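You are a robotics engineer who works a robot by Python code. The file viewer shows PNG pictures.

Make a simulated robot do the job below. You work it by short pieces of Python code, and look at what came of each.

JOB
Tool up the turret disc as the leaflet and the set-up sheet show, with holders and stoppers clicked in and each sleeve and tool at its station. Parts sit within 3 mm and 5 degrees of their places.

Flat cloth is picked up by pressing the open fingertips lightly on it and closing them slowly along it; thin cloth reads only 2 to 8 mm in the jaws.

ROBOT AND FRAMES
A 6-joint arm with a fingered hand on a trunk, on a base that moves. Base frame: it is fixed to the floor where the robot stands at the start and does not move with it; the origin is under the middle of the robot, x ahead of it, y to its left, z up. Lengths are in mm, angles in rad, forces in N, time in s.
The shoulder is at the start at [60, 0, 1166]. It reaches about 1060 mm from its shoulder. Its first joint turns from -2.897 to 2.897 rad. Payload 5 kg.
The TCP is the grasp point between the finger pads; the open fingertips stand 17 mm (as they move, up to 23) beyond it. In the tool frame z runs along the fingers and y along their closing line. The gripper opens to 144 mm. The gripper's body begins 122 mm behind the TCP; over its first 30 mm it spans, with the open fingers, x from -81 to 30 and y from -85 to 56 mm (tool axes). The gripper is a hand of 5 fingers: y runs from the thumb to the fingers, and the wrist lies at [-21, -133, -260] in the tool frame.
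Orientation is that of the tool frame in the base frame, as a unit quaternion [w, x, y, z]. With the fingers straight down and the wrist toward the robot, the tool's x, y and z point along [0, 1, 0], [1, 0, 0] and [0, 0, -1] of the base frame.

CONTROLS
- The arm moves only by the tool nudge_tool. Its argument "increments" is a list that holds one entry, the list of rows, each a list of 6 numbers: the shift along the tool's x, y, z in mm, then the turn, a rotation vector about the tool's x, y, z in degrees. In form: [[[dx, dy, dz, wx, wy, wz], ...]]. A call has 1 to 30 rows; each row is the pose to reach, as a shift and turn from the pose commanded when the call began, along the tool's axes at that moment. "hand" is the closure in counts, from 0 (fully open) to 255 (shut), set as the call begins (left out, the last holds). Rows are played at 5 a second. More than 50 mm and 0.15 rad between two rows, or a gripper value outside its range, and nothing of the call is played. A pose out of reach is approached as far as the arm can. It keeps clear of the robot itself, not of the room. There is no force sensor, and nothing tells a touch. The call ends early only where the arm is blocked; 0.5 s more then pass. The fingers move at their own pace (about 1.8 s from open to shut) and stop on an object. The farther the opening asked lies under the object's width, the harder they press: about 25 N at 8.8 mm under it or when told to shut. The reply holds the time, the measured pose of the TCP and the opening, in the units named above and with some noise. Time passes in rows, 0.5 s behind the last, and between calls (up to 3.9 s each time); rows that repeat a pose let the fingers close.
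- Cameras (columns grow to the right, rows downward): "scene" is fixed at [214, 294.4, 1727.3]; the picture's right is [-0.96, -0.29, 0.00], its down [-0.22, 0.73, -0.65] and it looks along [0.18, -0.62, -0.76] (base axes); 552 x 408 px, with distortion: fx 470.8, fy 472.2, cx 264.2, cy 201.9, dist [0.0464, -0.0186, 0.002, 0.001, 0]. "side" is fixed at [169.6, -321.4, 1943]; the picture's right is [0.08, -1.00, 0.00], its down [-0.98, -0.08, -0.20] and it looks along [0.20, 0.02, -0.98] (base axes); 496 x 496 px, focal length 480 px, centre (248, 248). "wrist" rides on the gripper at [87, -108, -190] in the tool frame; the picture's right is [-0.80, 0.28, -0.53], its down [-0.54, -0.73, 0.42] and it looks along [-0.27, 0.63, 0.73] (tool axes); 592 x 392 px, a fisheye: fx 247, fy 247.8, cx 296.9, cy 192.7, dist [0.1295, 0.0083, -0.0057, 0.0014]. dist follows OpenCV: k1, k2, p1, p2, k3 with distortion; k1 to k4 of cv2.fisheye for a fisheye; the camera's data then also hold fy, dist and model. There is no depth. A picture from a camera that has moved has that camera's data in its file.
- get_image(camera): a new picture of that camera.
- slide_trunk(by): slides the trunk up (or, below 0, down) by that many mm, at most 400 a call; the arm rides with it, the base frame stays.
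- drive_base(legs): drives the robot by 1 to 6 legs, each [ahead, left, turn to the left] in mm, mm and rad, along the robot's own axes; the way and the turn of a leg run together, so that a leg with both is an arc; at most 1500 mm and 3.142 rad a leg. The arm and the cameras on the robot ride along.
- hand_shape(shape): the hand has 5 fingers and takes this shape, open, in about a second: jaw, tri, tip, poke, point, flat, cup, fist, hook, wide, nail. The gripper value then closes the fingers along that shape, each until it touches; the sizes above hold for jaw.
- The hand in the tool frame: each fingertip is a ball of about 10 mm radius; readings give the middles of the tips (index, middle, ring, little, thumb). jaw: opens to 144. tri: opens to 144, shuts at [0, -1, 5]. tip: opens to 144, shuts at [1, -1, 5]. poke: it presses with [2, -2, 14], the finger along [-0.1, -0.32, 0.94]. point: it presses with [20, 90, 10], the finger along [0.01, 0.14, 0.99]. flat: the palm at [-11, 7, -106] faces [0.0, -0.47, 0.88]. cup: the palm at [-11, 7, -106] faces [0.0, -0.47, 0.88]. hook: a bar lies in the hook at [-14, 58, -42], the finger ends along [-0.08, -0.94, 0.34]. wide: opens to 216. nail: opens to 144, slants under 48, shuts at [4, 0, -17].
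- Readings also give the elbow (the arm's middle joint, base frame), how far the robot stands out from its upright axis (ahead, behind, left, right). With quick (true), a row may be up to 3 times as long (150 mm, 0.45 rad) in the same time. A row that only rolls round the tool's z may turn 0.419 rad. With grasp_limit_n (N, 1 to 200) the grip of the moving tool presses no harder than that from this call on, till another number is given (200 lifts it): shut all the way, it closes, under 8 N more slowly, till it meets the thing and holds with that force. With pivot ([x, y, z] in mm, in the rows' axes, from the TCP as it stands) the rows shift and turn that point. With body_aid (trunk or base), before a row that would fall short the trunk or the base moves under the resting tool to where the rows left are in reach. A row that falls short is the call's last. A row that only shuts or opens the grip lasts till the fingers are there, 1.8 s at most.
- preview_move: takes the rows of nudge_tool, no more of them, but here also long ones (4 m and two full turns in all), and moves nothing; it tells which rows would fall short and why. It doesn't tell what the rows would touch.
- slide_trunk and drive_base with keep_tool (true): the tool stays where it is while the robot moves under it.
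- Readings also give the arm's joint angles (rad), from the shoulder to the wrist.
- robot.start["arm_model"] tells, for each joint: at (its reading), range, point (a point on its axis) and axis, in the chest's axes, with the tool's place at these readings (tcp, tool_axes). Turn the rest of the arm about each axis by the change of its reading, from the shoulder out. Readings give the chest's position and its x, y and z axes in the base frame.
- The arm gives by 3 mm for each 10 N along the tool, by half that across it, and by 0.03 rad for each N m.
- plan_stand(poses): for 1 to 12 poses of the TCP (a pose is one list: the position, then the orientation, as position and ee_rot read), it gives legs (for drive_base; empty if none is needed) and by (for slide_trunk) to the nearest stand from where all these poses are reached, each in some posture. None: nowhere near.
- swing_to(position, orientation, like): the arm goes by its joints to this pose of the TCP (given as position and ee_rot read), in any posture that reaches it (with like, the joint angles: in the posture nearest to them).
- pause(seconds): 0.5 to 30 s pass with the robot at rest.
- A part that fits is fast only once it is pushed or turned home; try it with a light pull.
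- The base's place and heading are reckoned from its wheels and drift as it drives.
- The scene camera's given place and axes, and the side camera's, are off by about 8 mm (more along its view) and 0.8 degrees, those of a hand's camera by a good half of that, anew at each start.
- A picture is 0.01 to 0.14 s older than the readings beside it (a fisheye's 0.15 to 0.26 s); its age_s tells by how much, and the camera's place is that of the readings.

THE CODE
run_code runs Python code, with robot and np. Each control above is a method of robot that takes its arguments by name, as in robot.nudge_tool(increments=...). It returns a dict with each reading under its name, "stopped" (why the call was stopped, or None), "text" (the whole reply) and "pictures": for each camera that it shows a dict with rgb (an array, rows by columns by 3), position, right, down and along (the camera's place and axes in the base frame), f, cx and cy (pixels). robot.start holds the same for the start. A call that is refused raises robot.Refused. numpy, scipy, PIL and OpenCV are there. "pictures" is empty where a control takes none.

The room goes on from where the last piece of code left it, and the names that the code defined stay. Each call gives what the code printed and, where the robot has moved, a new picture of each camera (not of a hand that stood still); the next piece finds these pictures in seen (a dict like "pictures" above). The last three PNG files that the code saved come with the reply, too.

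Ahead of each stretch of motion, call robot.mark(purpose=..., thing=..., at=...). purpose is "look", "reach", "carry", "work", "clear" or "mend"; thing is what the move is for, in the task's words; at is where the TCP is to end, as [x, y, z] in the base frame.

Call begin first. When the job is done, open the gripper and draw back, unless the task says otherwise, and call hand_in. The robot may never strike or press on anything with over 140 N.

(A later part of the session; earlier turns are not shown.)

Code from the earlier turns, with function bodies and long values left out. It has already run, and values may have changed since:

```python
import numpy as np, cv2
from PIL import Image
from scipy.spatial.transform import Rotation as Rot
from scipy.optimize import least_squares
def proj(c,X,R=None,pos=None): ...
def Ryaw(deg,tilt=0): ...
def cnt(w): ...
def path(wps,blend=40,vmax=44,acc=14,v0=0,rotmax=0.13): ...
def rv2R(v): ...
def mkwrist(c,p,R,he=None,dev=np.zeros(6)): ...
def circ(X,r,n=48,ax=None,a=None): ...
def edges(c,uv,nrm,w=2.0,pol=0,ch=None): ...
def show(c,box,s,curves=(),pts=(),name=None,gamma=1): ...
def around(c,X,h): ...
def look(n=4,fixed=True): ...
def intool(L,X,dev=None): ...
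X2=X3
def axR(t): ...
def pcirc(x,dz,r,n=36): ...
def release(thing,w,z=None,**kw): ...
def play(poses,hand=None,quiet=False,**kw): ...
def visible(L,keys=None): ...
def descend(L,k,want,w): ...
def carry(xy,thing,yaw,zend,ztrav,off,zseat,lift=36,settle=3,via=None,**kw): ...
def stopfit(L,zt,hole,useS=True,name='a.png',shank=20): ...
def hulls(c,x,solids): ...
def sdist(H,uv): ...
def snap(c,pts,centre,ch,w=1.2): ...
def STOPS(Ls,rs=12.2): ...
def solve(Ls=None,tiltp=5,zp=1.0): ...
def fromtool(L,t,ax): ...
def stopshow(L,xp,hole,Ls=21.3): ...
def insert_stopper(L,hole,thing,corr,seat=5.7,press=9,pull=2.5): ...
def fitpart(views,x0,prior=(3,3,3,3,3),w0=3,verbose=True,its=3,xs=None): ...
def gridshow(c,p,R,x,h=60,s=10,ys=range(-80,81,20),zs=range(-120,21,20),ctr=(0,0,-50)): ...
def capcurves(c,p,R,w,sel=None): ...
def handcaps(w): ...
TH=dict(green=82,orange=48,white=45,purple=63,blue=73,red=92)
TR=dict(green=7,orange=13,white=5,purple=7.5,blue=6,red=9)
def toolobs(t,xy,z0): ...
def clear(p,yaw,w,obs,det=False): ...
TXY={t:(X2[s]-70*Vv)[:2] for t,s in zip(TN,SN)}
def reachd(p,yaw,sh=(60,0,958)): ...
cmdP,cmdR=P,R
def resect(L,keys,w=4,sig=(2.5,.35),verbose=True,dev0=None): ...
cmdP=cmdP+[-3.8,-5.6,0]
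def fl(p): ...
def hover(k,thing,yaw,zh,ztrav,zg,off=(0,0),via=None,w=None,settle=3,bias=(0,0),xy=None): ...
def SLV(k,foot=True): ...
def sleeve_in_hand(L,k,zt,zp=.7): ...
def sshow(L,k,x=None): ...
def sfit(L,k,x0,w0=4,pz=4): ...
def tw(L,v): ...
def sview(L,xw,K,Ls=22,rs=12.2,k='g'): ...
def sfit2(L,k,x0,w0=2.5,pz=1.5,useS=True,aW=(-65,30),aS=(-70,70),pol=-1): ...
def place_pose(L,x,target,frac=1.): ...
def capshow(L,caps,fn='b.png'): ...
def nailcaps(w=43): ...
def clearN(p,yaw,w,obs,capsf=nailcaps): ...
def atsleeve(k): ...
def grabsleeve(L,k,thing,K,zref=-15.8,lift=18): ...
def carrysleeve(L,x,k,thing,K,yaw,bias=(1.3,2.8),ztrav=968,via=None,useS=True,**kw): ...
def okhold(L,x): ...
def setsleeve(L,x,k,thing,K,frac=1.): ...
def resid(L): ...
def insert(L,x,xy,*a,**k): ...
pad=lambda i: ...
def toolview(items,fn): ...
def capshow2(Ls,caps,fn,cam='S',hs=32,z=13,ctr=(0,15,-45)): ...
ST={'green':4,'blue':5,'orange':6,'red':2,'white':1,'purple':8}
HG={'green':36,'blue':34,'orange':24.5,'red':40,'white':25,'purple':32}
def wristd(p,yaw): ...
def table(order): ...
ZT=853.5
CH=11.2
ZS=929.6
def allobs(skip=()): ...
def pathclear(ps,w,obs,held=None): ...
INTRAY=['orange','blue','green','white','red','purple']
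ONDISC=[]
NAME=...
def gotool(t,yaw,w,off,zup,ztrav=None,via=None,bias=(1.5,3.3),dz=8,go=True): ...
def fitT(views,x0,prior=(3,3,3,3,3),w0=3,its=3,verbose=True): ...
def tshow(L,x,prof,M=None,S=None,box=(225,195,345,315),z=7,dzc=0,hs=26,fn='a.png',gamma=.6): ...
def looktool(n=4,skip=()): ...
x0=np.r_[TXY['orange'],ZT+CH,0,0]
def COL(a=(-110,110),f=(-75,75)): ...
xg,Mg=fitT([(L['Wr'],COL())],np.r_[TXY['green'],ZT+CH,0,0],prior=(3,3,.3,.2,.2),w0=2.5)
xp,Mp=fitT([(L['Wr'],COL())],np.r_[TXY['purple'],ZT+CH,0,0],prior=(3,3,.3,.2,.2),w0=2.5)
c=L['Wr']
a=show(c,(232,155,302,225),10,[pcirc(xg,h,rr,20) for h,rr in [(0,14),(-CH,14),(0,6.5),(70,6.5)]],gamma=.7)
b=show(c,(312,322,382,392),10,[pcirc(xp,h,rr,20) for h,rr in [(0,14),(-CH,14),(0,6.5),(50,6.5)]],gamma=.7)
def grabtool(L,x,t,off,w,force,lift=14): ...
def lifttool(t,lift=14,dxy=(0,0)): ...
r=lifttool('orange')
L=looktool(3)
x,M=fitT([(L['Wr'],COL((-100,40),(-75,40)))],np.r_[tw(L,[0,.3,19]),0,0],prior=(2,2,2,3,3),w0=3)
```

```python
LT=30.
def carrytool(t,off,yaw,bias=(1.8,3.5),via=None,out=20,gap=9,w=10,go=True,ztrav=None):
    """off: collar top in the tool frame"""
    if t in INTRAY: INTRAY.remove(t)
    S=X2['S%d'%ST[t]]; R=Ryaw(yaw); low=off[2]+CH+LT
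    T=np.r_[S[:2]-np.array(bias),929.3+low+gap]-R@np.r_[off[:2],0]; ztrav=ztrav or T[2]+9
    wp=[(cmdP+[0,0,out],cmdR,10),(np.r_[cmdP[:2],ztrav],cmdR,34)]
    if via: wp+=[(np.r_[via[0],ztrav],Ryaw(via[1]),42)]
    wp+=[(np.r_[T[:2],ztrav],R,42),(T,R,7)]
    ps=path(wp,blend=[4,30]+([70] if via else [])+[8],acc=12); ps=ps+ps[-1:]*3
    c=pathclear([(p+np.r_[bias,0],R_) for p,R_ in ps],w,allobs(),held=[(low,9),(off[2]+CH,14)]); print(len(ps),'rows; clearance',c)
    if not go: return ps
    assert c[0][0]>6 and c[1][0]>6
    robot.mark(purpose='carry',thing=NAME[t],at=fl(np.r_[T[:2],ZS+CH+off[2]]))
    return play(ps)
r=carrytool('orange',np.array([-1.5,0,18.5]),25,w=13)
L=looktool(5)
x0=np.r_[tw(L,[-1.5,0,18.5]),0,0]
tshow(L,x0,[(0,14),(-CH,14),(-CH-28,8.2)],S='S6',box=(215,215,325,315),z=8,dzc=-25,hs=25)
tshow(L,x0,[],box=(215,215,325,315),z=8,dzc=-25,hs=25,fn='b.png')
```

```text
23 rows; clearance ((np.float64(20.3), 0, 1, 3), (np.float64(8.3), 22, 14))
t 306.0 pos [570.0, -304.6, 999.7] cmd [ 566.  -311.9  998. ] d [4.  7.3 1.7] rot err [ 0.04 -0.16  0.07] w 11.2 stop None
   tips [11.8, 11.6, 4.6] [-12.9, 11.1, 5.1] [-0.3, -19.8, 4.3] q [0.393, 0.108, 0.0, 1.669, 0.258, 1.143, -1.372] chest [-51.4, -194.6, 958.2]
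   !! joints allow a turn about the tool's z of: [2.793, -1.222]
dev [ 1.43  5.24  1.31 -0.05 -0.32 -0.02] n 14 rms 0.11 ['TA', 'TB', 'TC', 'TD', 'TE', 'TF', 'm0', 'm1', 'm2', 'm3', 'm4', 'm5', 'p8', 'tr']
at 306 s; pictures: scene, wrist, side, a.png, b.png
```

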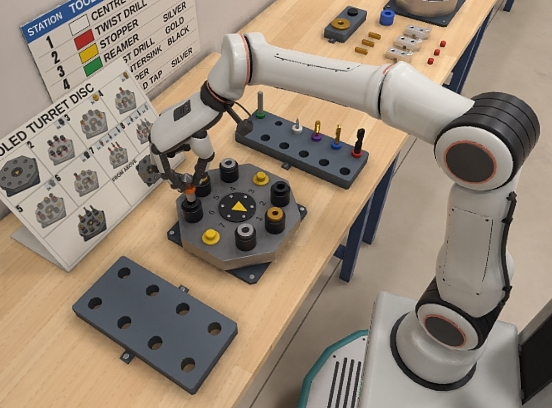

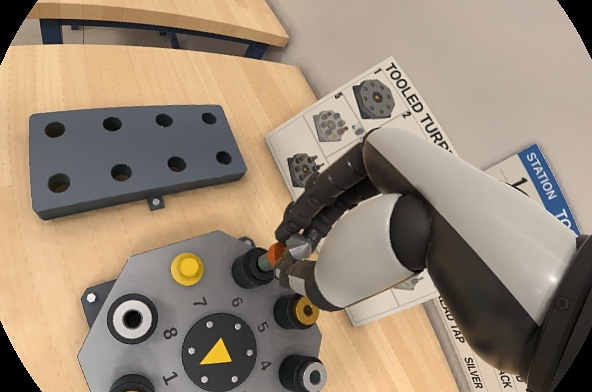

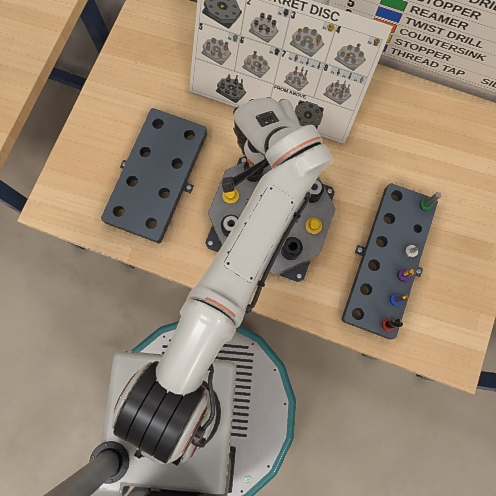

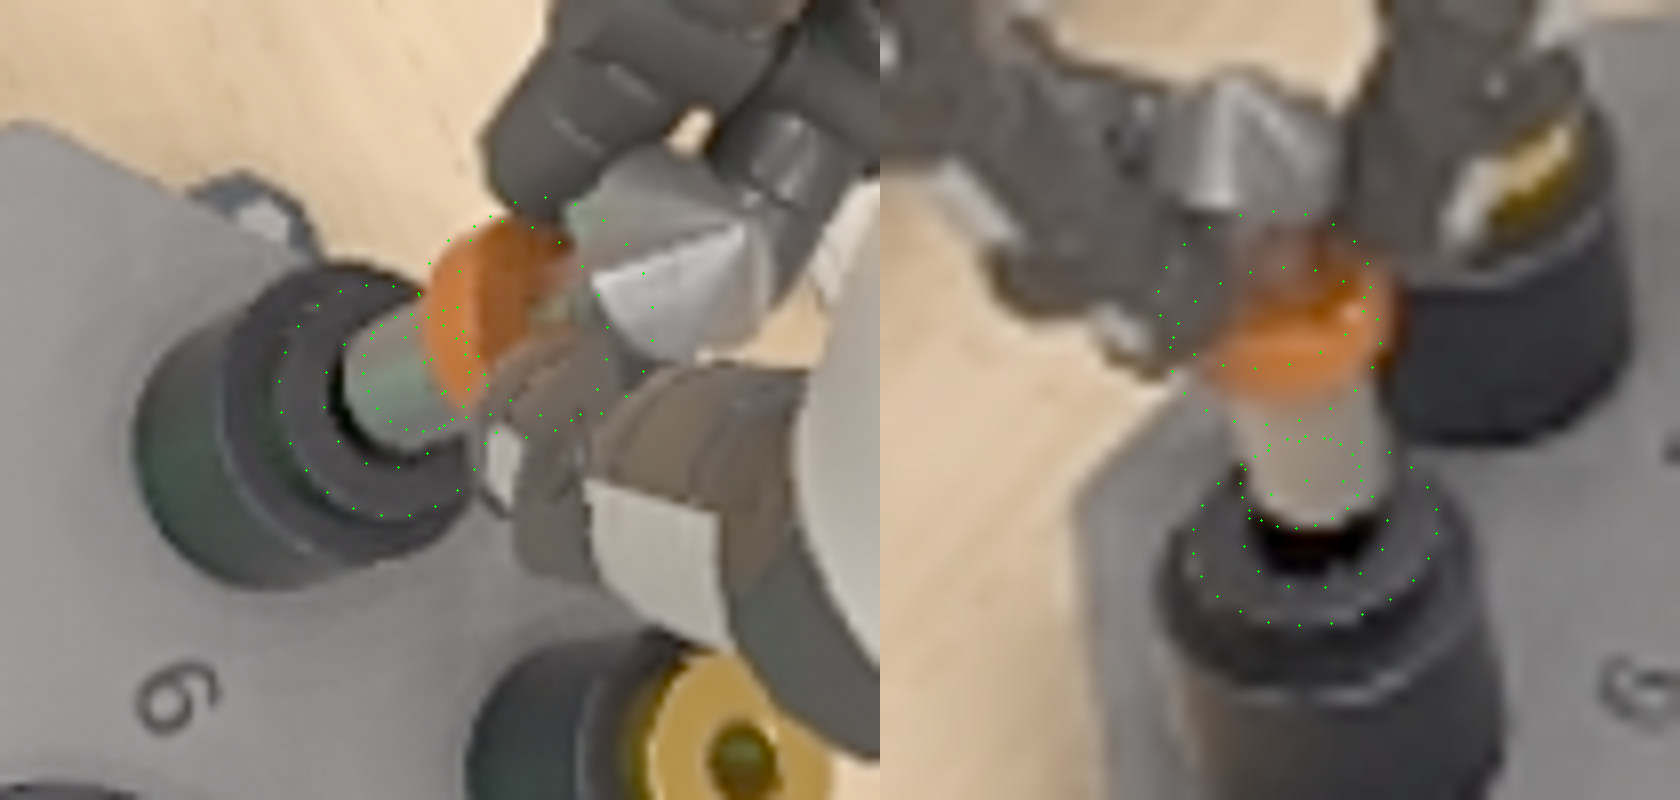

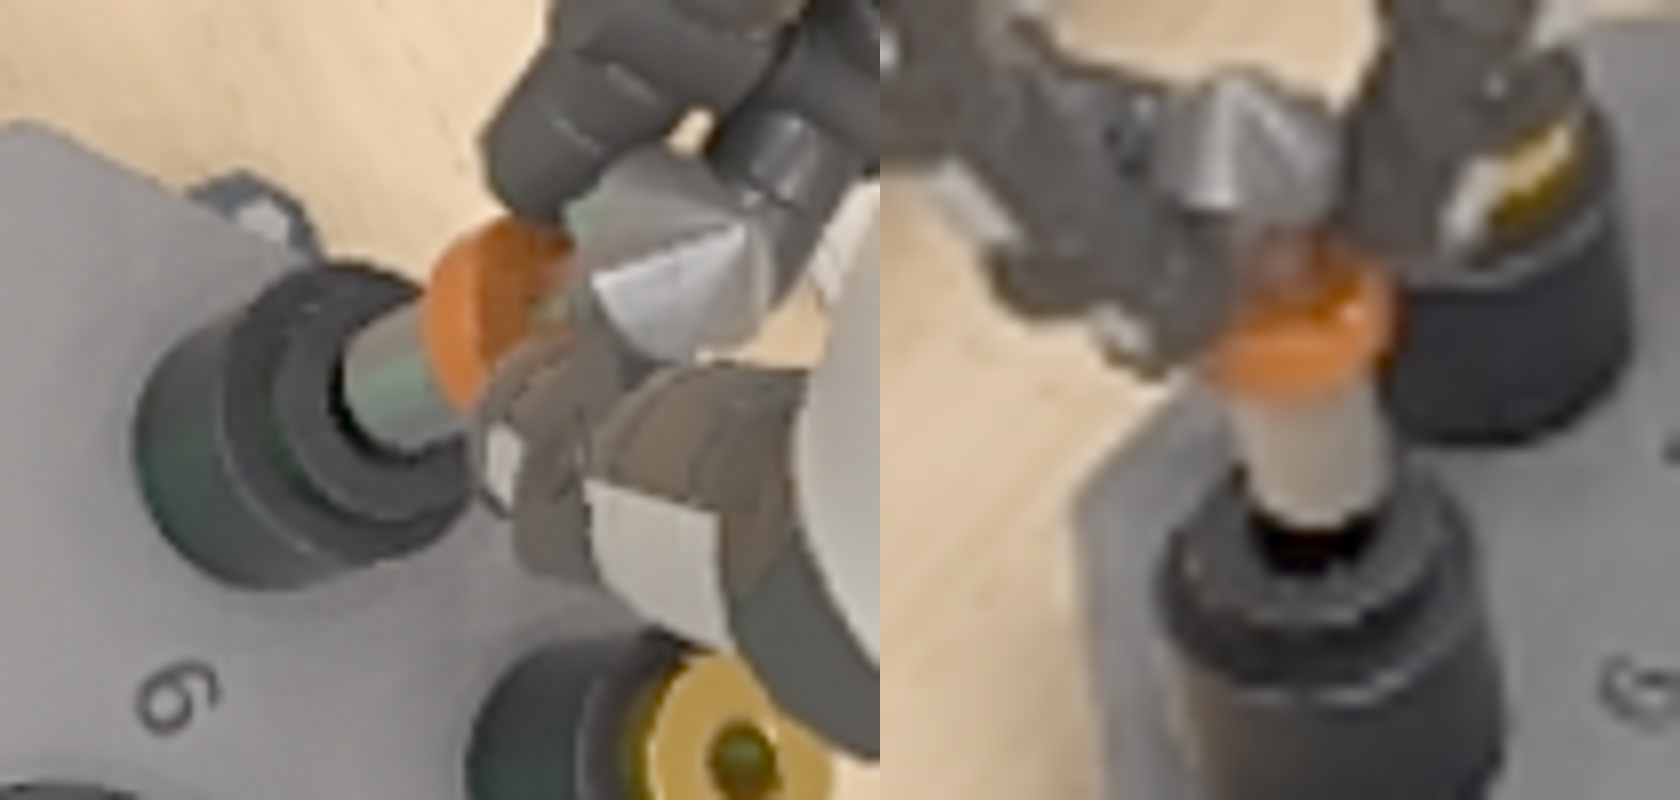

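```python
def HANG(rs,Lt,polb=-1):
    fw=[('c',-CH+.5,14,-75,25,0),('s',-CH-Lt+2,-CH-16,rs,-1,0),('s',-CH-Lt+2,-CH-16,rs,1,0),('c',-CH-Lt,rs,-70,70,polb)]
    fs=[('c',-CH+.5,14,-60,60,0),('s',-CH-Lt+2,-CH-9,rs,-1,0),('s',-CH-Lt+2,-CH-9,rs,1,0),('c',-CH-Lt,rs,-70,70,polb)]
    return fw,fs
for rs in (8.5,9):
  for Lt in (26,28,30):
    fw,fs=HANG(rs,Lt)
    x,M=fitT([(L['Wr'],fw),(L['S'],fs)],x0+[-1,0,0,0,2],prior=(3,3,2,6,6),w0=3)
    print('   ',rs,Lt,'bottom-S',(pcirc(x,-CH-Lt,0,2)[0]-X2['S6']).round(2),'in tool',intool(L,x[:3]).round(2),'tip px',proj(L['Wr'],pcirc(x,37,0,2)[:1]).round(1))
```

```text
tool [ 567.86 -309.23  981.88    4.16    7.9 ] c-10.7/14 n14 -0.09/0.06; s-35.2/-1 n6 -0.30/0.10; s-35.2/1 n6 -0.62/0.03; c-37.2/8.5 n19 -0.01/0.10; c-10.7/14 n16 0.44/0.09; s-35.2/-1 n11 -0.78/0.02; s-35.2/1 n11 -0.15/0.10; c-37.2/8.5 n19 -0.12/0.12;
    8.5 26 bottom-S [-5.65  3.19 16.5 ] in tool [-2.49 -0.76 17.43] tip px [[312.1 243.7]]
tool [ 566.92 -308.89  983.63    3.2     5.52] c-10.7/14 n14 -0.09/0.06; s-37.2/-1 n7 -0.31/0.11; s-37.2/1 n7 -0.62/0.02; c-39.2/8.5 n19 -0.03/0.10; c-10.7/14 n16 0.21/0.05; s-37.2/-1 n12 -0.78/0.03; s-37.2/1 n12 -0.15/0.08; c-39.2/8.5 n19 -0.01/0.15;
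    8.5 28 bottom-S [-5.26  3.03 16.04] in tool [-1.79 -1.46 15.68] tip px [[311.2 243.8]]
tool [ 566.27 -308.4   984.95    2.01    3.64] c-10.7/14 n14 -0.06/0.08; s-39.2/-1 n9 -0.37/0.08; s-39.2/1 n7 -0.63/0.02; c-41.2/8.5 n19 -0.10/0.07; c-10.7/14 n16 0.15/0.05; s-39.2/-1 n13 -0.69/0.08; s-39.2/1 n13 -0.23/0.07; c-41.2/8.5 n19 0.16/0.11;
    8.5 30 bottom-S [-4.74  2.79 15.23] in tool [-1.08 -1.83 14.36] tip px [[310.1 243.4]]
tool [ 567.83 -309.22  981.91    3.59    6.82] c-10.7/14 n14 -0.10/0.09; s-35.2/-1 n6 0.05/0.09; s-35.2/1 n6 -0.07/0.07; c-37.2/9 n19 -0.09/0.12; c-10.7/14 n16 0.49/0.06; s-35.2/-1 n11 -0.43/0.02; s-35.2/1 n11 -0.04/0.08; c-37.2/9 n19 0.09/0.14;
    9 26 bottom-S [-4.98  2.84 16.41] in tool [-2.47 -0.78 17.41] tip px [[311.5 243.7]]
tool [ 566.93 -308.83  983.61    2.58    4.56] c-10.7/14 n14 -0.10/0.07; s-37.2/-1 n7 -0.00/0.04; s-37.2/1 n7 -0.07/0.06; c-39.2/9 n19 -0.07/0.11; c-10.7/14 n16 0.21/0.05; s-37.2/-1 n12 -0.42/0.04; s-37.2/1 n12 -0.09/0.06; c-39.2/9 n19 0.14/0.12;
    9 28 bottom-S [-4.58  2.67 15.94] in tool [-1.75 -1.42 15.7 ] tip px [[310.5 243.7]]
tool [ 566.25 -308.35  984.97    1.47    2.73] c-10.7/14 n14 -0.08/0.08; s-39.2/-1 n9 -0.07/0.07; s-39.2/1 n7 -0.08/0.05; c-41.2/9 n19 -0.12/0.08; c-10.7/14 n16 0.15/0.08; s-39.2/-1 n12 -0.34/0.08; s-39.2/1 n13 -0.12/0.06; c-41.2/9 n19 0.25/0.08;
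    9 30 bottom-S [-4.11  2.45 15.19] in tool [-1.02 -1.83 14.34] tip px [[309.5 243.4]]
at 306 s; pictures: none, as the robot has not moved
```

```python
bx=around(L['S'],x0[:3]+[0,0,-25],25); print(bx)
uS=np.array([bx[0]+(1238-880)/16-.5,bx[1]+86/16-.5]); uW=np.array([307.4,243.25])
tip=least_squares(lambda X: np.r_[proj(L['S'],X[None])[0]-uS,proj(L['Wr'],X[None])[0]-uW],x0[:3]+[0,0,37]); print('tip',tip.x.round(2),tip.fun.round(2),'in tool',intool(L,tip.x).round(2))
fw,fs=HANG(9.1,29.5)
x,M=fitT([(L['Wr'],fw),(L['S'],fs)],x0+[-1,0,2,0,2],prior=(3,3,2,6,6),w0=3)
b=pcirc(x,-CH-29.5,0,2)[0]; ax=tip.x-b; print('len',np.linalg.norm(ax),'lean',np.degrees([-ax[1]/ax[2],ax[0]/ax[2]]).round(2),'bottom-S',(b-X2['S6']).round(2))
tshow(L,x,[(0,14),(-CH,14),(-CH-29.5,9.1),(37,.1),(19.5,13)],M,S='S6',box=(215,215,325,315),z=8,dzc=-15,hs=25)
```

```text
(164, 169, 214, 219)
tip [ 567.25 -308.22 1020.79] [ 0.12  0.17  0.08 -0.03] in tool [ -1.45  -0.7  -21.48]
tool [ 566.34 -308.39  984.82    1.57    2.96] c-10.7/14 n14 -0.09/0.09; s-38.7/-1 n8 0.03/0.07; s-38.7/1 n7 0.02/0.02; c-40.7/9.1 n19 -0.10/0.10; c-10.7/14 n16 0.16/0.08; s-38.7/-1 n13 -0.32/0.08; s-38.7/1 n13 -0.08/0.07; c-40.7/9.1 n19 0.21/0.08;
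len 76.67437418199208 lean [0.71 2.26] bottom-S [-4.17  2.46 15.55]
at 306 s; pictures: a.png
```

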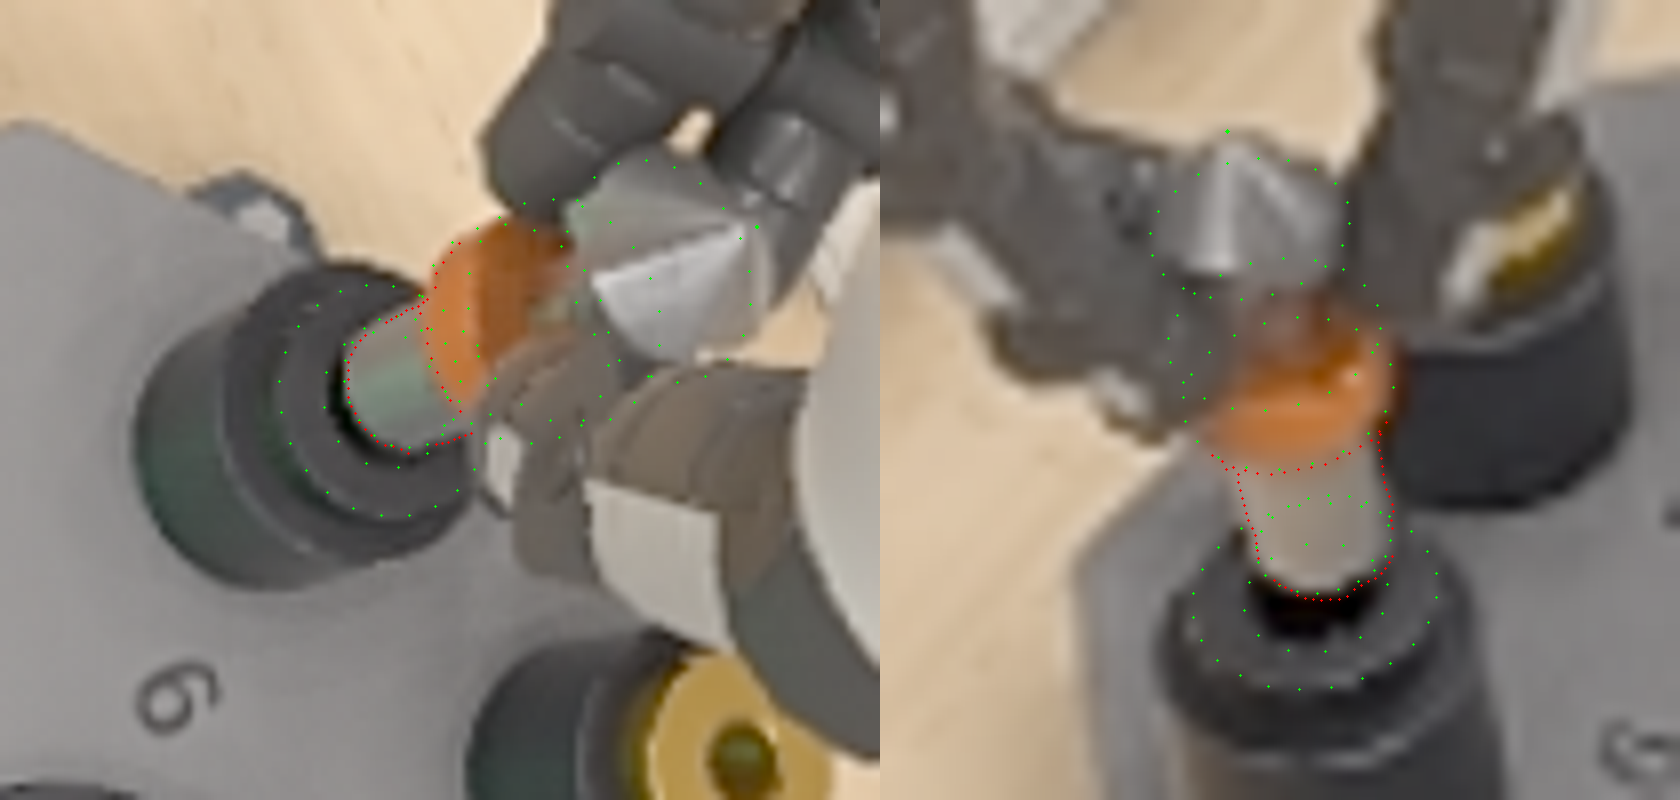

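```python
LT=29.
def toentry(L,xb,S,gap=3.5,k=.6,settle=3):
    e=k*resid(L); p1,R1=place_pose(L,xb,np.r_[X2[S][:2]+e,929.3+gap])
    print('hyst',e.round(2),'shift',(p1-cmdP).round(2),'turn',np.degrees(Rot.from_matrix(R1@cmdR.T).as_rotvec()).round(1))
    ps=path([(p1+[0,0,2],R1,5),(p1,R1,3)],blend=2); return play(ps+ps[-1:]*settle)
def hangfit(L,x0,rs,S,Lt=29.5,prior=(3,3,1.5,4,4),w0=2.5,show_=True,feats=None):
    fw,fs=feats or HANG(rs,Lt); x,M=fitT([(L['Wr'],fw),(L['S'],fs)],x0,prior=prior,w0=w0)
    b=pcirc(x,-CH-Lt,0,2)[0]; print('bottom-S',(b-X2[S]).round(2),'collar in tool',intool(L,x[:3]).round(2))
    if show_: tshow(L,x,[(-CH,14),(-CH-Lt,rs)],M,S=S,box=(215,215,325,315),z=8,dzc=-22,hs=25)
    return x,np.r_[b,x[3:]]
def follow(L0,x,L1):
    """pose of the held part at look L1, if it has not moved in the hand since L0"""
    R0=rv2R(np.radians(L0['dev'][3:]))@L0['R']; R1=rv2R(np.radians(L1['dev'][3:]))@L1['R']
    a=R1@R0.T@axR(x[3:])[:,2]; return np.r_[tw(L1,intool(L0,x[:3])),np.degrees([-a[1]/a[2],a[0]/a[2]])]
xb=np.r_[b,1.0,2.5]; L0=L
r=toentry(L,xb,'S6')
L=looktool(4); x,xb=hangfit(L,follow(L0,x,L),9.1,'S6')
```

```text
hyst [0.02 1.13] shift [  1.78  -0.37 -11.32] turn [-1.  -2.5  0. ]
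t 307.4 pos [571.2, -305.5, 987.3] cmd [ 567.7 -312.3  986.7] d [3.5 6.8 0.6] rot err [-0.07  0.19  0.  ] w 13.4 stop None
   tips [11.9, 9.2, 5.2] [-13.2, 10.1, 3.6] [-1.0, -20.6, 3.4] q [0.393, 0.087, 0.0, 1.73, 0.314, 1.058, -1.403] chest [-51.4, -194.6, 958.2]
   !! joints allow a turn about the tool's z of: [2.967, -1.222]
dev [ 1.23  3.39  0.17 -0.15  0.   -0.02] n 14 rms 0.11 ['TA', 'TB', 'TC', 'TD', 'TE', 'TF', 'm0', 'm1', 'm2', 'm3', 'm4', 'm5', 'p8', 'tr']
tool [ 568.08 -311.11  972.39    0.29    0.66] c-10.7/14 n13 -0.05/0.08; s-38.7/-1 n8 0.06/0.08; s-38.7/1 n7 -0.01/0.13; c-40.7/9.1 n19 -0.07/0.08; c-10.7/14 n15 0.07/0.29; s-38.7/-1 n13 -0.18/0.10; s-38.7/1 n13 -0.05/0.16; c-40.7/9.1 n19 0.22/0.08;
bottom-S [-0.79 -1.16  3.06] collar in tool [-1.13 -2.21 14.45]
at 307 s; pictures: scene, wrist, side, a.png
```

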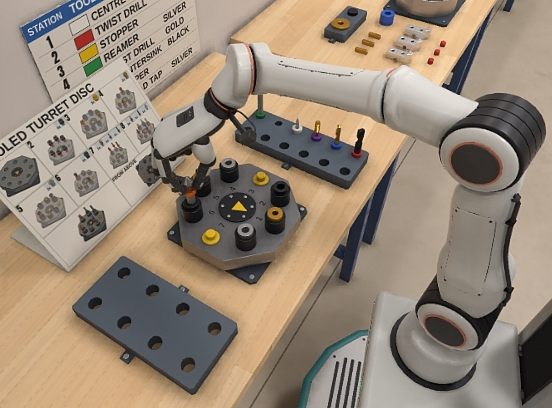

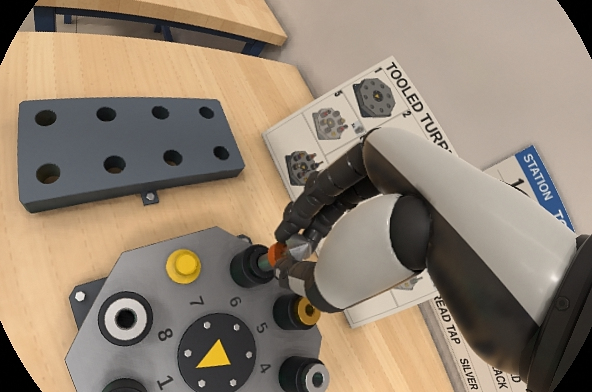

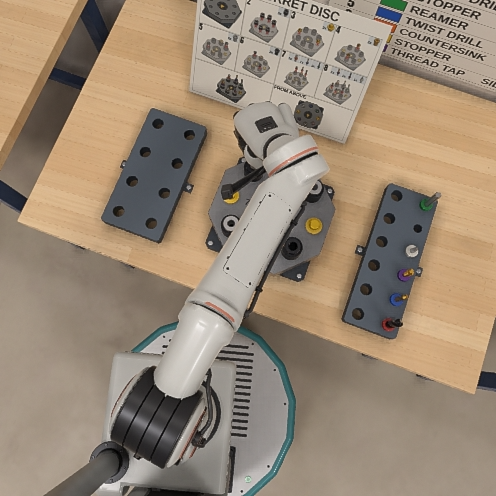

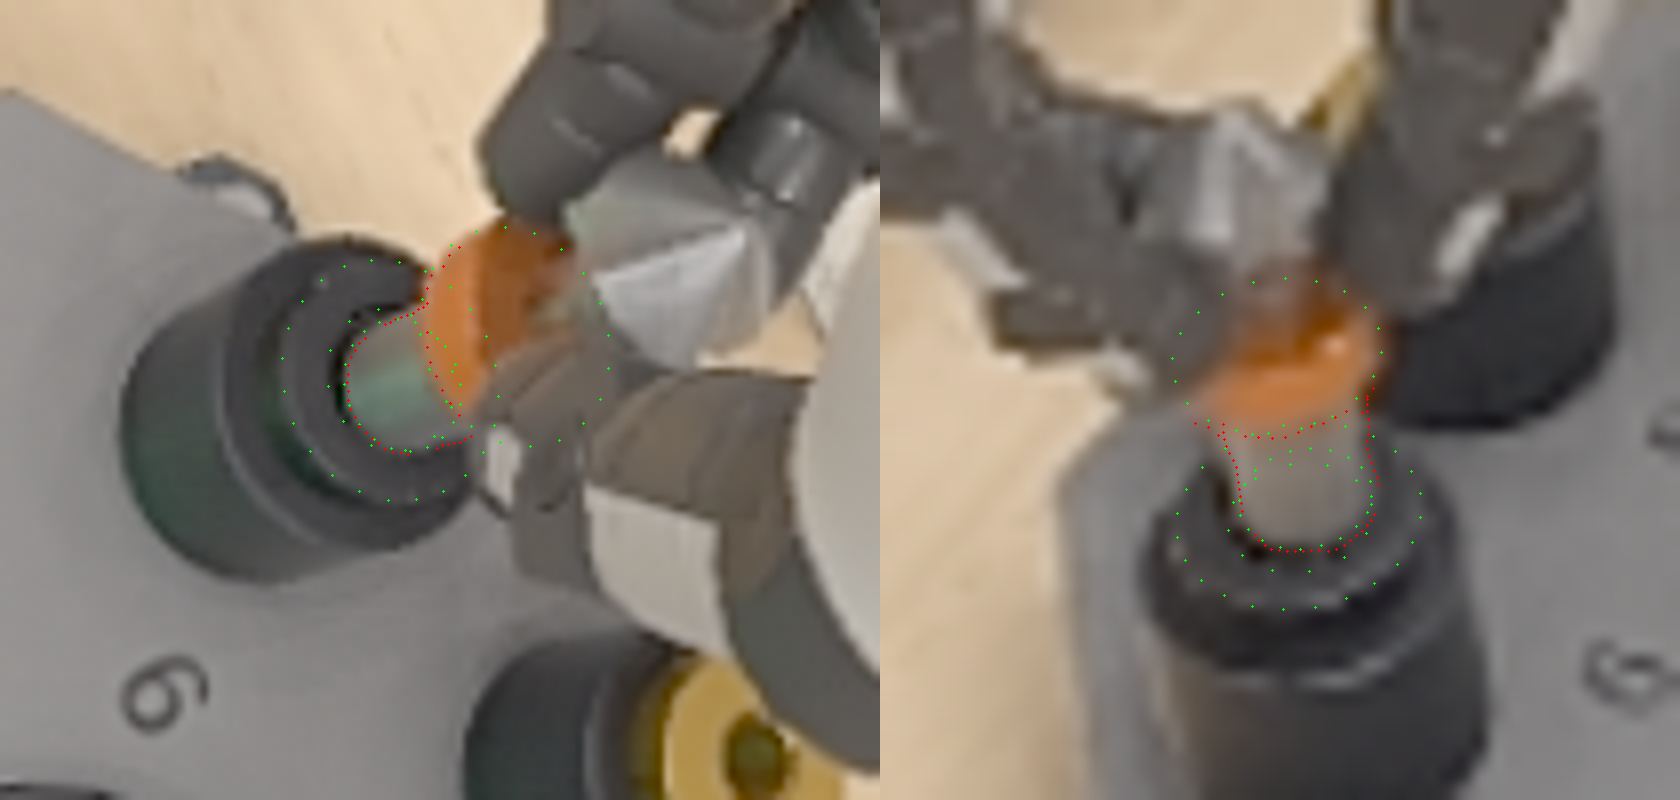

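```python
def slidein(L,xb,S,leave=1.,Lt=29.,k=1.):
    d=k*(X2[S][:2]-xb[:2]); dz=929.3-Lt+leave-xb[2]; print('slide',d.round(2),round(dz,1))
    ps=path([(cmdP+np.r_[d,-1],cmdR,2),(cmdP+np.r_[d,-9],cmdR,3.5),(cmdP+np.r_[d,dz],cmdR,7)],blend=[1,2])
    return play(ps+ps[-1:]*2)
L0=L
r=slidein(L,xb,'S6')
L=looktool(3); xf=follow(L0,x,L)
x,M=fitT([(L['Wr'],[('c',-CH+.5,14,-75,25,0)]),(L['S'],[('c',-CH+.5,14,-60,60,0)])],xf,prior=(2,2,2,1,1)); print('collar foot - S',(pcirc(x,-CH,0,2)[0]-X2['S6']).round(2))
tshow(L,x,[(-CH,14)],M,S='S6',box=(225,215,335,315),z=8,dzc=-10,hs=25)
```

```text
slide [0.79 1.16] -30.4
t 309.4 pos [570.4, -304.2, 956.6] cmd [ 568.5 -311.1  956.3] d [1.9 6.9 0.3] rot err [-0.07  0.19  0.  ] w 12.6 stop None
   tips [12.1, 11.2, 4.0] [-13.2, 10.1, 3.6] [0.3, -20.4, 4.8] q [0.391, 0.103, 0.0, 1.787, 0.372, 0.986, -1.435] chest [-51.4, -194.6, 958.2]
   !! joints allow a turn about the tool's z of: [0.524, -1.396]
dev [ 0.64  3.38  0.43 -0.17  0.06 -0.04] n 12 rms 0.14 ['TA', 'TB', 'TC', 'TD', 'TE', 'TF', 'm0', 'm1', 'm4', 'm5', 'p8', 'tr']
tool [ 568.   -309.4   942.91    0.45    0.75] c-10.7/14 n14 -0.13/0.15; c-10.7/14 n16 0.14/0.10;
collar foot - S [-0.54  0.43  3.08]
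at 309 s; pictures: scene, wrist, side, a.png
```

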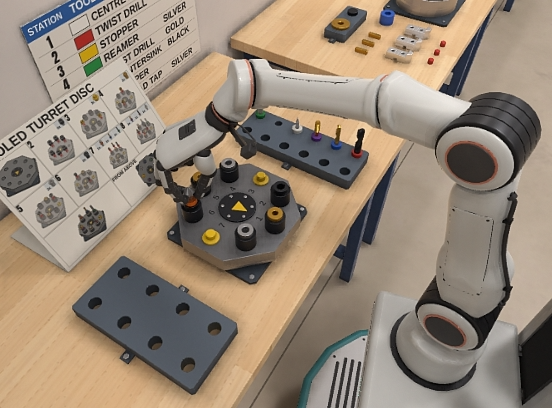

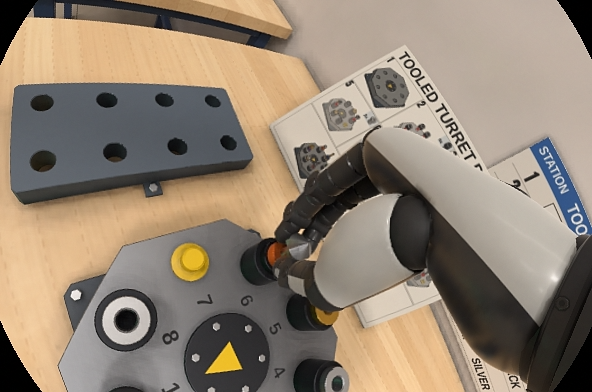

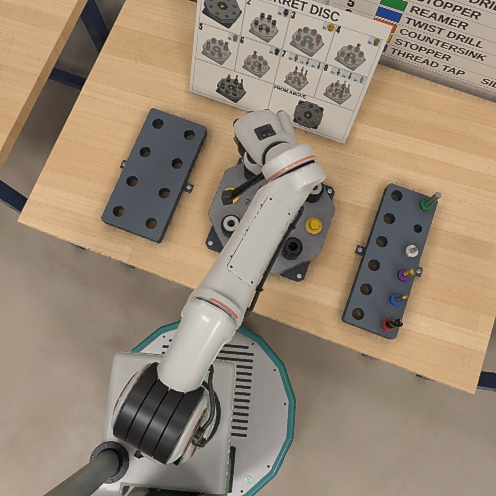

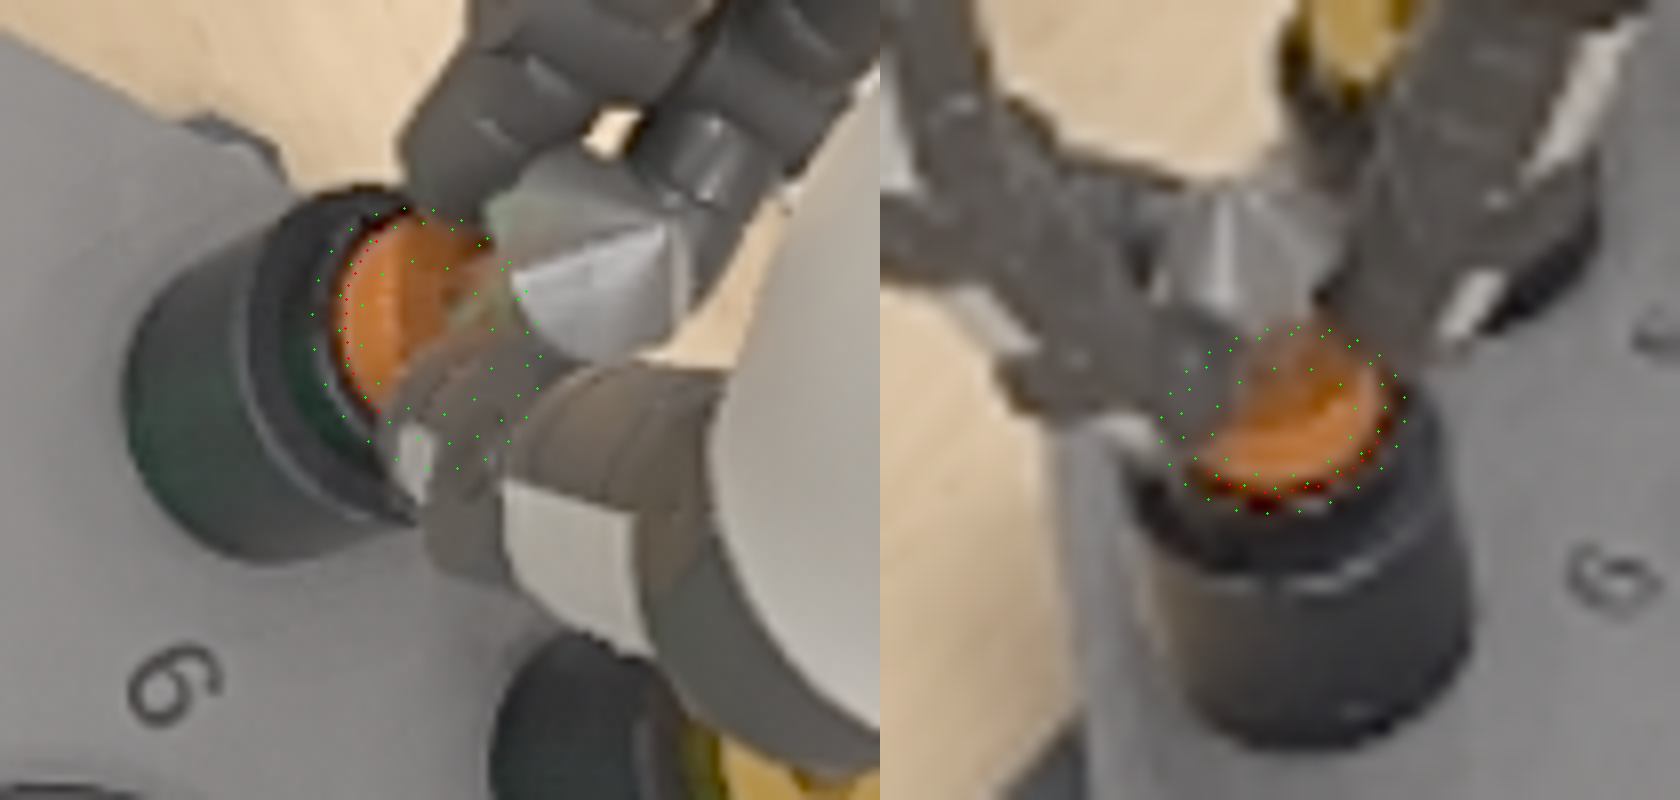

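```python
def letgo(t,w,dz=1.5):
    r=release(NAME[t],w,z=cmdP[2]-dz)
    if r['gripper_width']<w-5: r=play([(cmdP.copy(),cmdR)])
    ONDISC.append(t); S='S%d'%ST[t]
    L=looktool(4)
    x,M=fitT([(L['Wr'],COL((-90,60),(-75,40))),(L['S'],[('c',-CH+.5,14,-60,60,0)])],np.r_[X2[S][:2],929.3+CH,0,0],prior=(1,1,2,1,1),w0=2.5); d=pcirc(x,-CH,0,2)[0]-X2[S]; print('collar foot - S',d.round(2))
    tshow(L,x,[(-CH,14),(0,14)],M,S=S,box=(225,210,335,310),z=7,dzc=0,hs=25,fn='b.png'); X2['C'+S[1]]=x[:3].copy()
    return L,d
L,d=letgo('orange',42)
```

```text
t 310.5 pos [572.3, -304.8, 955.2] cmd [ 568.5 -311.1  954.8] d [3.8 6.3 0.4] rot err [-0.07  0.19  0.  ] w 38.4 stop None
   tips [12.1, 27.3, 4.9] [-12.7, 31.4, 5.3] [-0.6, -33.5, 3.1] q [0.391, 0.106, 0.0, 1.787, 0.374, 0.983, -1.435] chest [-51.5, -194.6, 958.2]
   !! joints allow a turn about the tool's z of: [0.524, -1.396]
dev [ 1.26  2.72  0.62 -0.12  0.07 -0.05] n 12 rms 0.13 ['TA', 'TB', 'TC', 'TD', 'TE', 'TF', 'm0', 'm1', 'm4', 'm5', 'p8', 'tr']
tool [ 568.35 -309.65  942.54    0.3     0.05] c0/14 n15 0.04/0.86; c-10.7/14 n16 -0.13/0.13; c-10.7/14 n16 0.21/0.08;
collar foot - S [-0.06  0.14  2.71]
at 310 s; pictures: scene, wrist, side, b.png
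```

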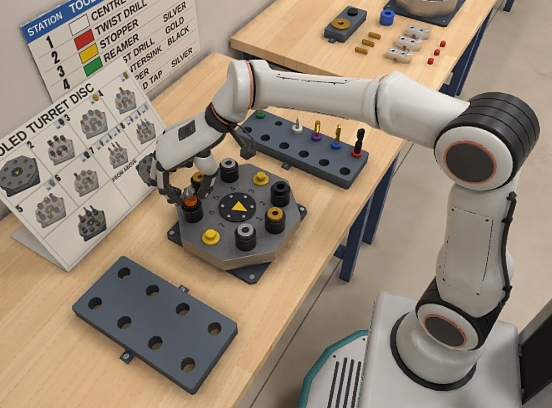

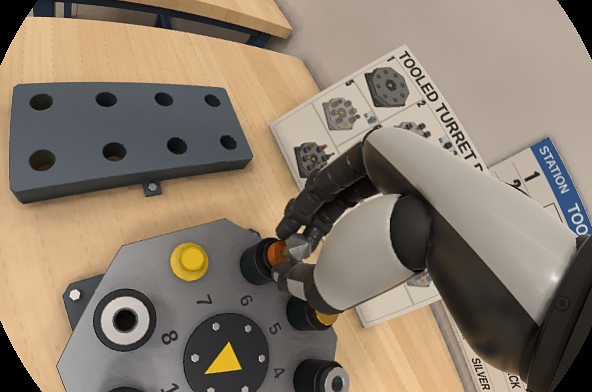

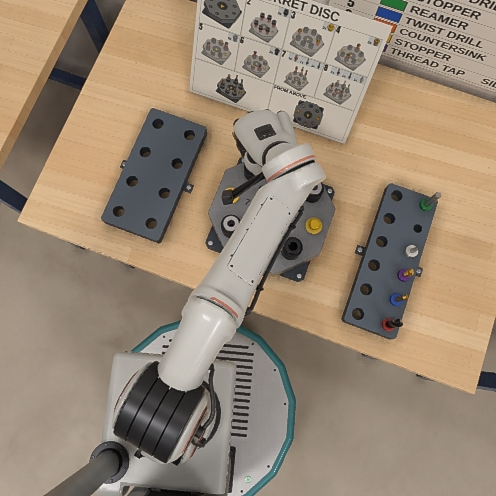

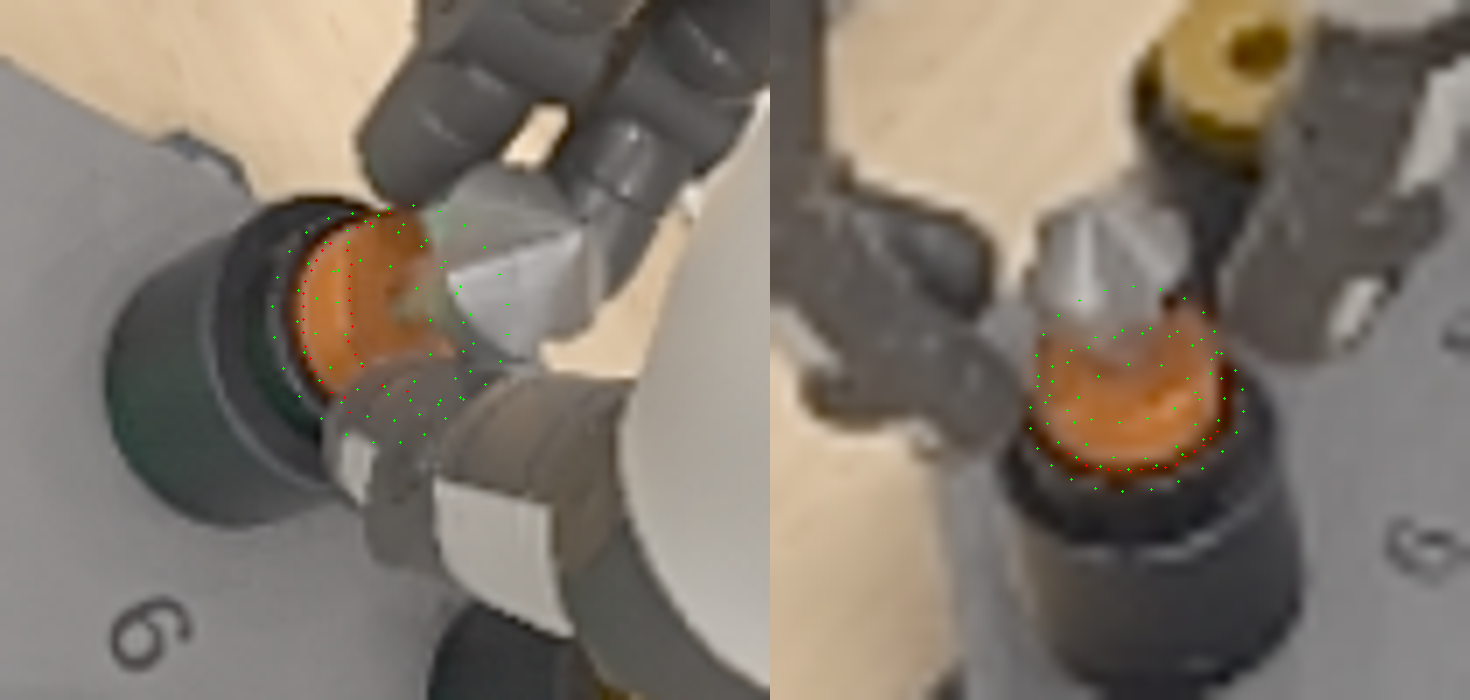

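```python
bx=around(L['S'],X2['C6']+[0,0,0],25)
uS=np.array([bx[0]+(1100-770)/14-.5,bx[1]+199/14-.5]); uW=np.array([308.0,242.6])
tip=least_squares(lambda X: np.r_[proj(L['S'],X[None])[0]-uS,proj(L['Wr'],X[None])[0]-uW],X2['C6']+[0,0,37]); print('tip',tip.x.round(2),tip.fun.round(2),'above sleeve',tip.x[2]-929.3)
assert tip.x[2]-929.3<50.5
def attool(t):
    L=looktool(4); x0=np.r_[TXY[t],ZT+CH,0,0]
    x,M=fitT([(L['Wr'],COL((-100,60),(-75,60)))],x0,prior=(3,3,.3,.2,.2),w0=2.5); print('moved',(x-x0)[:2].round(2),'in tool',intool(L,x[:3]).round(2))
    tshow(L,x,[(0,14),(-CH,14),(TH[t]-CH-3,TR[t])],M,box=(235,190,345,300),z=7,dzc=20); return L,x
r=gotool('blue',40,32,(0,1.5),1008,ztrav=972,via=(np.array([490,-420,1000.]),Ryaw(30)),dz=6)
L,x=attool('blue')
```

```text
tip [ 568.04 -309.08  979.18] [ 0.3   0.54  0.24 -0.04] above sleeve 49.87752870561974
20 rows; clearance (np.float64(-0.5), 0, 12, 11)
Traceback (most recent call last):
  File "code124", line 10, in <module>
    r=gotool('blue',40,32,(0,1.5),1008,ztrav=972,via=(np.array([490,-420,1000.]),Ryaw(30)),dz=6)
  File "code114", line 34, in gotool
    assert c[0][0]>2.5
           ^^^^^^^^^^^
AssertionError
at 310 s; pictures: none, as the robot has not moved
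```

```python
r=gotool('blue',40,41,(0,1.5),1008,ztrav=972,via=(np.array([490,-420,1000.]),Ryaw(30)),dz=6)
L,x=attool('blue')
```

```text
20 rows; clearance (np.float64(4.0), 0, 12, 11)
t 315.2 pos [304.3, -654.7, 899.1] cmd [ 301.  -662.6  898.5] d [3.3 7.9 0.6] rot err [ 0.1  -0.05  0.2 ] w 42.6 stop None
   tips [12.6, 31.2, 4.5] [-11.4, 31.2, 6.3] [0.0, -31.8, 3.9] q [1.216, 0.485, 0.0, 1.41, 0.028, 1.829, -2.613] chest [-53.0, -195.0, 959.9]
   !! joints allow a turn about the tool's z of: [1.571, -0.349]
dev [ 0.48  3.6   2.22 -0.14 -0.26  0.05] n 7 rms 0.13 ['TB', 'TD', 'm0', 'm1', 'm2', 'm5', 'p2']
tool [ 304.31 -657.34  864.7    -0.01    0.  ] c0/14 n20 0.06/0.27; c-10.7/14 n17 -0.01/0.12;
moved [0.63 0.99] in tool [-0.36  3.14 36.03]
at 315 s; pictures: scene, wrist, side, a.png
```

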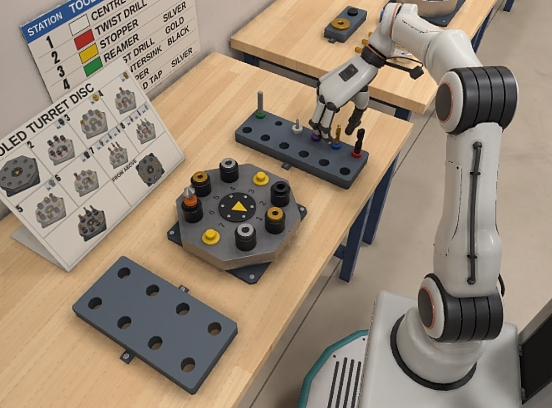

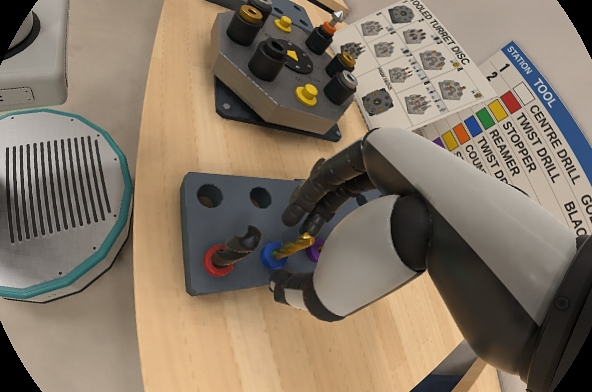

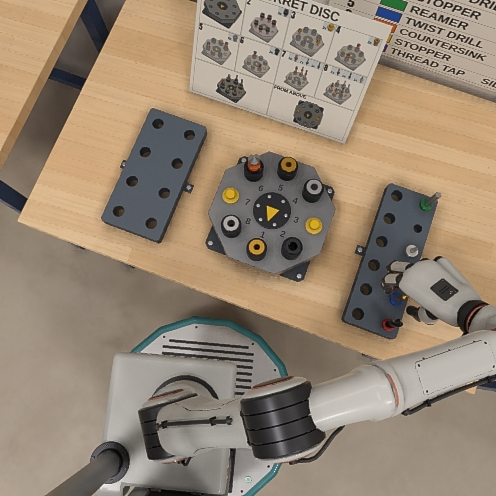

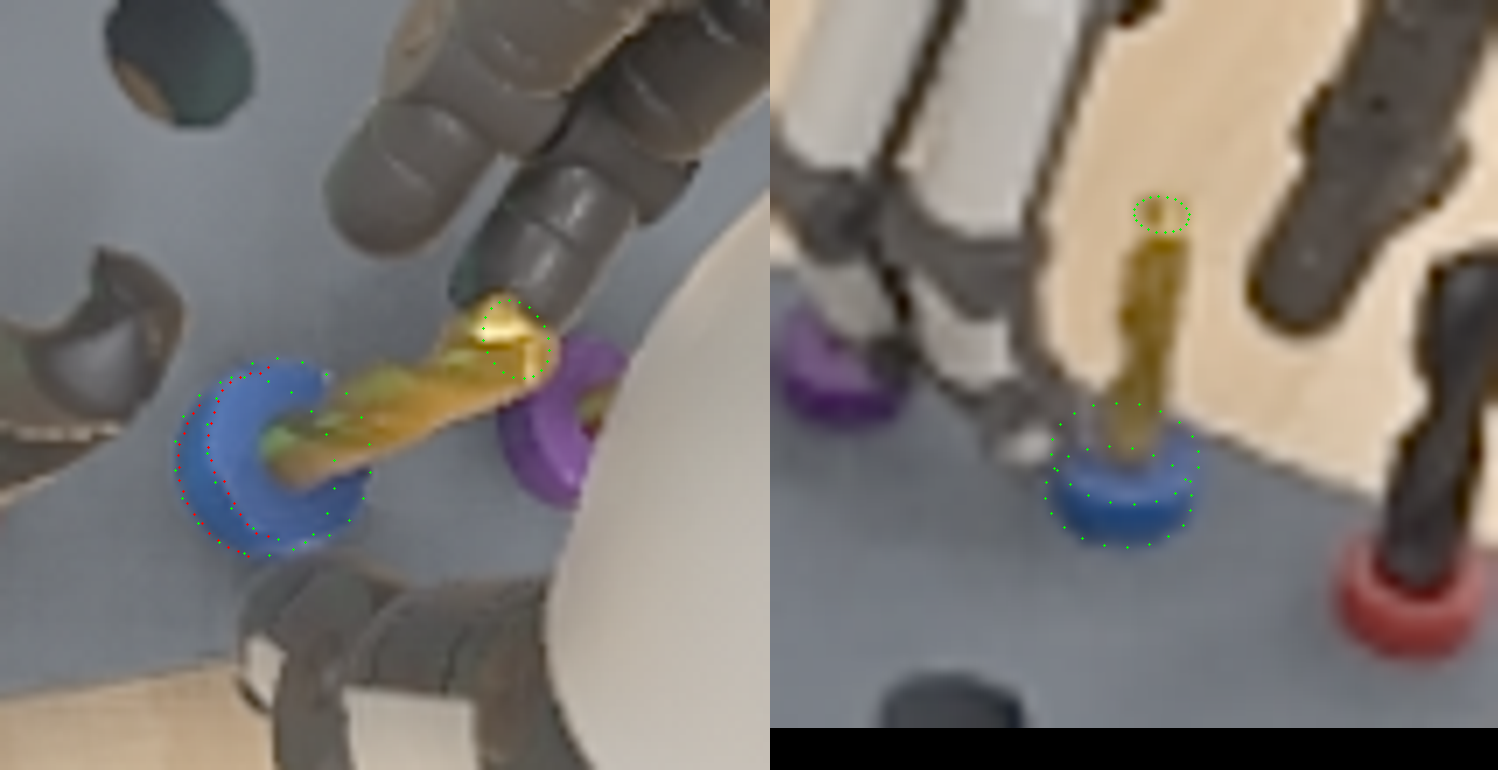

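```python
TXY['blue']=x[:2].copy()
r=grabtool(L,x,'blue',(-.6,1.0),24,8)
assert -1<r['gripper_width']<12 and r['fingertips'][0][0]-r['fingertips'][1][0]<27.5
r=lifttool('blue')
def heldcheck(t,off=(-.6,1.)):
    L=looktool(3)
    x,M=fitT([(L['Wr'],COL((-100,20),(-75,30)))],np.r_[tw(L,[*off,5+HG[t]-CH]),0,0],prior=(2,2,1,2,2),w0=3); print('in tool',intool(L,x[:3]).round(2),'lifted %.1f'%(x[2]-ZT-CH))
    tshow(L,x,[(0,14),(-CH,14),(TH[t]-CH-3,TR[t])],M,box=(235,190,345,300),z=7,dzc=10); return L,x
L,x=heldcheck('blue')
```

```text
move [ 1.49  1.56 -8.23]
t 316.3 pos [307.0, -654.7, 889.6] cmd [ 302.5 -661.   890.3] d [ 4.5  6.3 -0.7] rot err [0.26 0.01 0.1 ] w 26.3 stop None
   tips [11.7, 23.4, 5.1] [-12.2, 21.4, 4.6] [0.1, -24.3, 3.6] q [1.213, 0.492, 0.0, 1.419, 0.038, 1.808, -2.609] chest [-52.9, -195.0, 959.9]
   !! joints allow a turn about the tool's z of: [1.396, -0.349]
t 318.6 pos [306.7, -654.9, 889.8] cmd [ 302.5 -661.   890.3] d [ 4.2  6.1 -0.5] rot err [0.15 0.06 0.1 ] w 2.8 stop None
   tips [12.1, 10.1, 5.4] [-11.5, 7.3, 4.9] [-0.6, -13.8, 3.2] q [1.213, 0.492, 0.0, 1.419, 0.038, 1.808, -2.609] chest [-53.0, -195.1, 959.9]
   !! joints allow a turn about the tool's z of: [1.396, -0.349]
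t 320.2 pos [307.4, -654.9, 904.6] cmd [ 302.5 -661.   904.3] d [4.9 6.1 0.3] rot err [0.15 0.06 0.1 ] w 0.0 stop None
   tips [12.8, 10.5, 6.1] [-13.3, 4.2, 3.4] [-1.4, -11.6, 4.2] q [1.211, 0.482, 0.0, 1.4, 0.023, 1.841, -2.606] chest [-52.9, -195.1, 959.9]
   !! joints allow a turn about the tool's z of: [1.571, -0.349]
dev [ 1.82  4.07  2.8  -0.1  -0.29  0.06] n 9 rms 0.22 ['TA', 'TB', 'TD', 'm0', 'm1', 'm2', 'm4', 'm5', 'p2']
tool [ 306.42 -656.62  879.41   -0.7     0.18] c0/14 n11 -0.05/0.26; c-10.7/14 n14 0.01/0.11;
in tool [-0.95  1.74 27.66] lifted 14.7
at 320 s; pictures: scene, wrist, side, a.png
```

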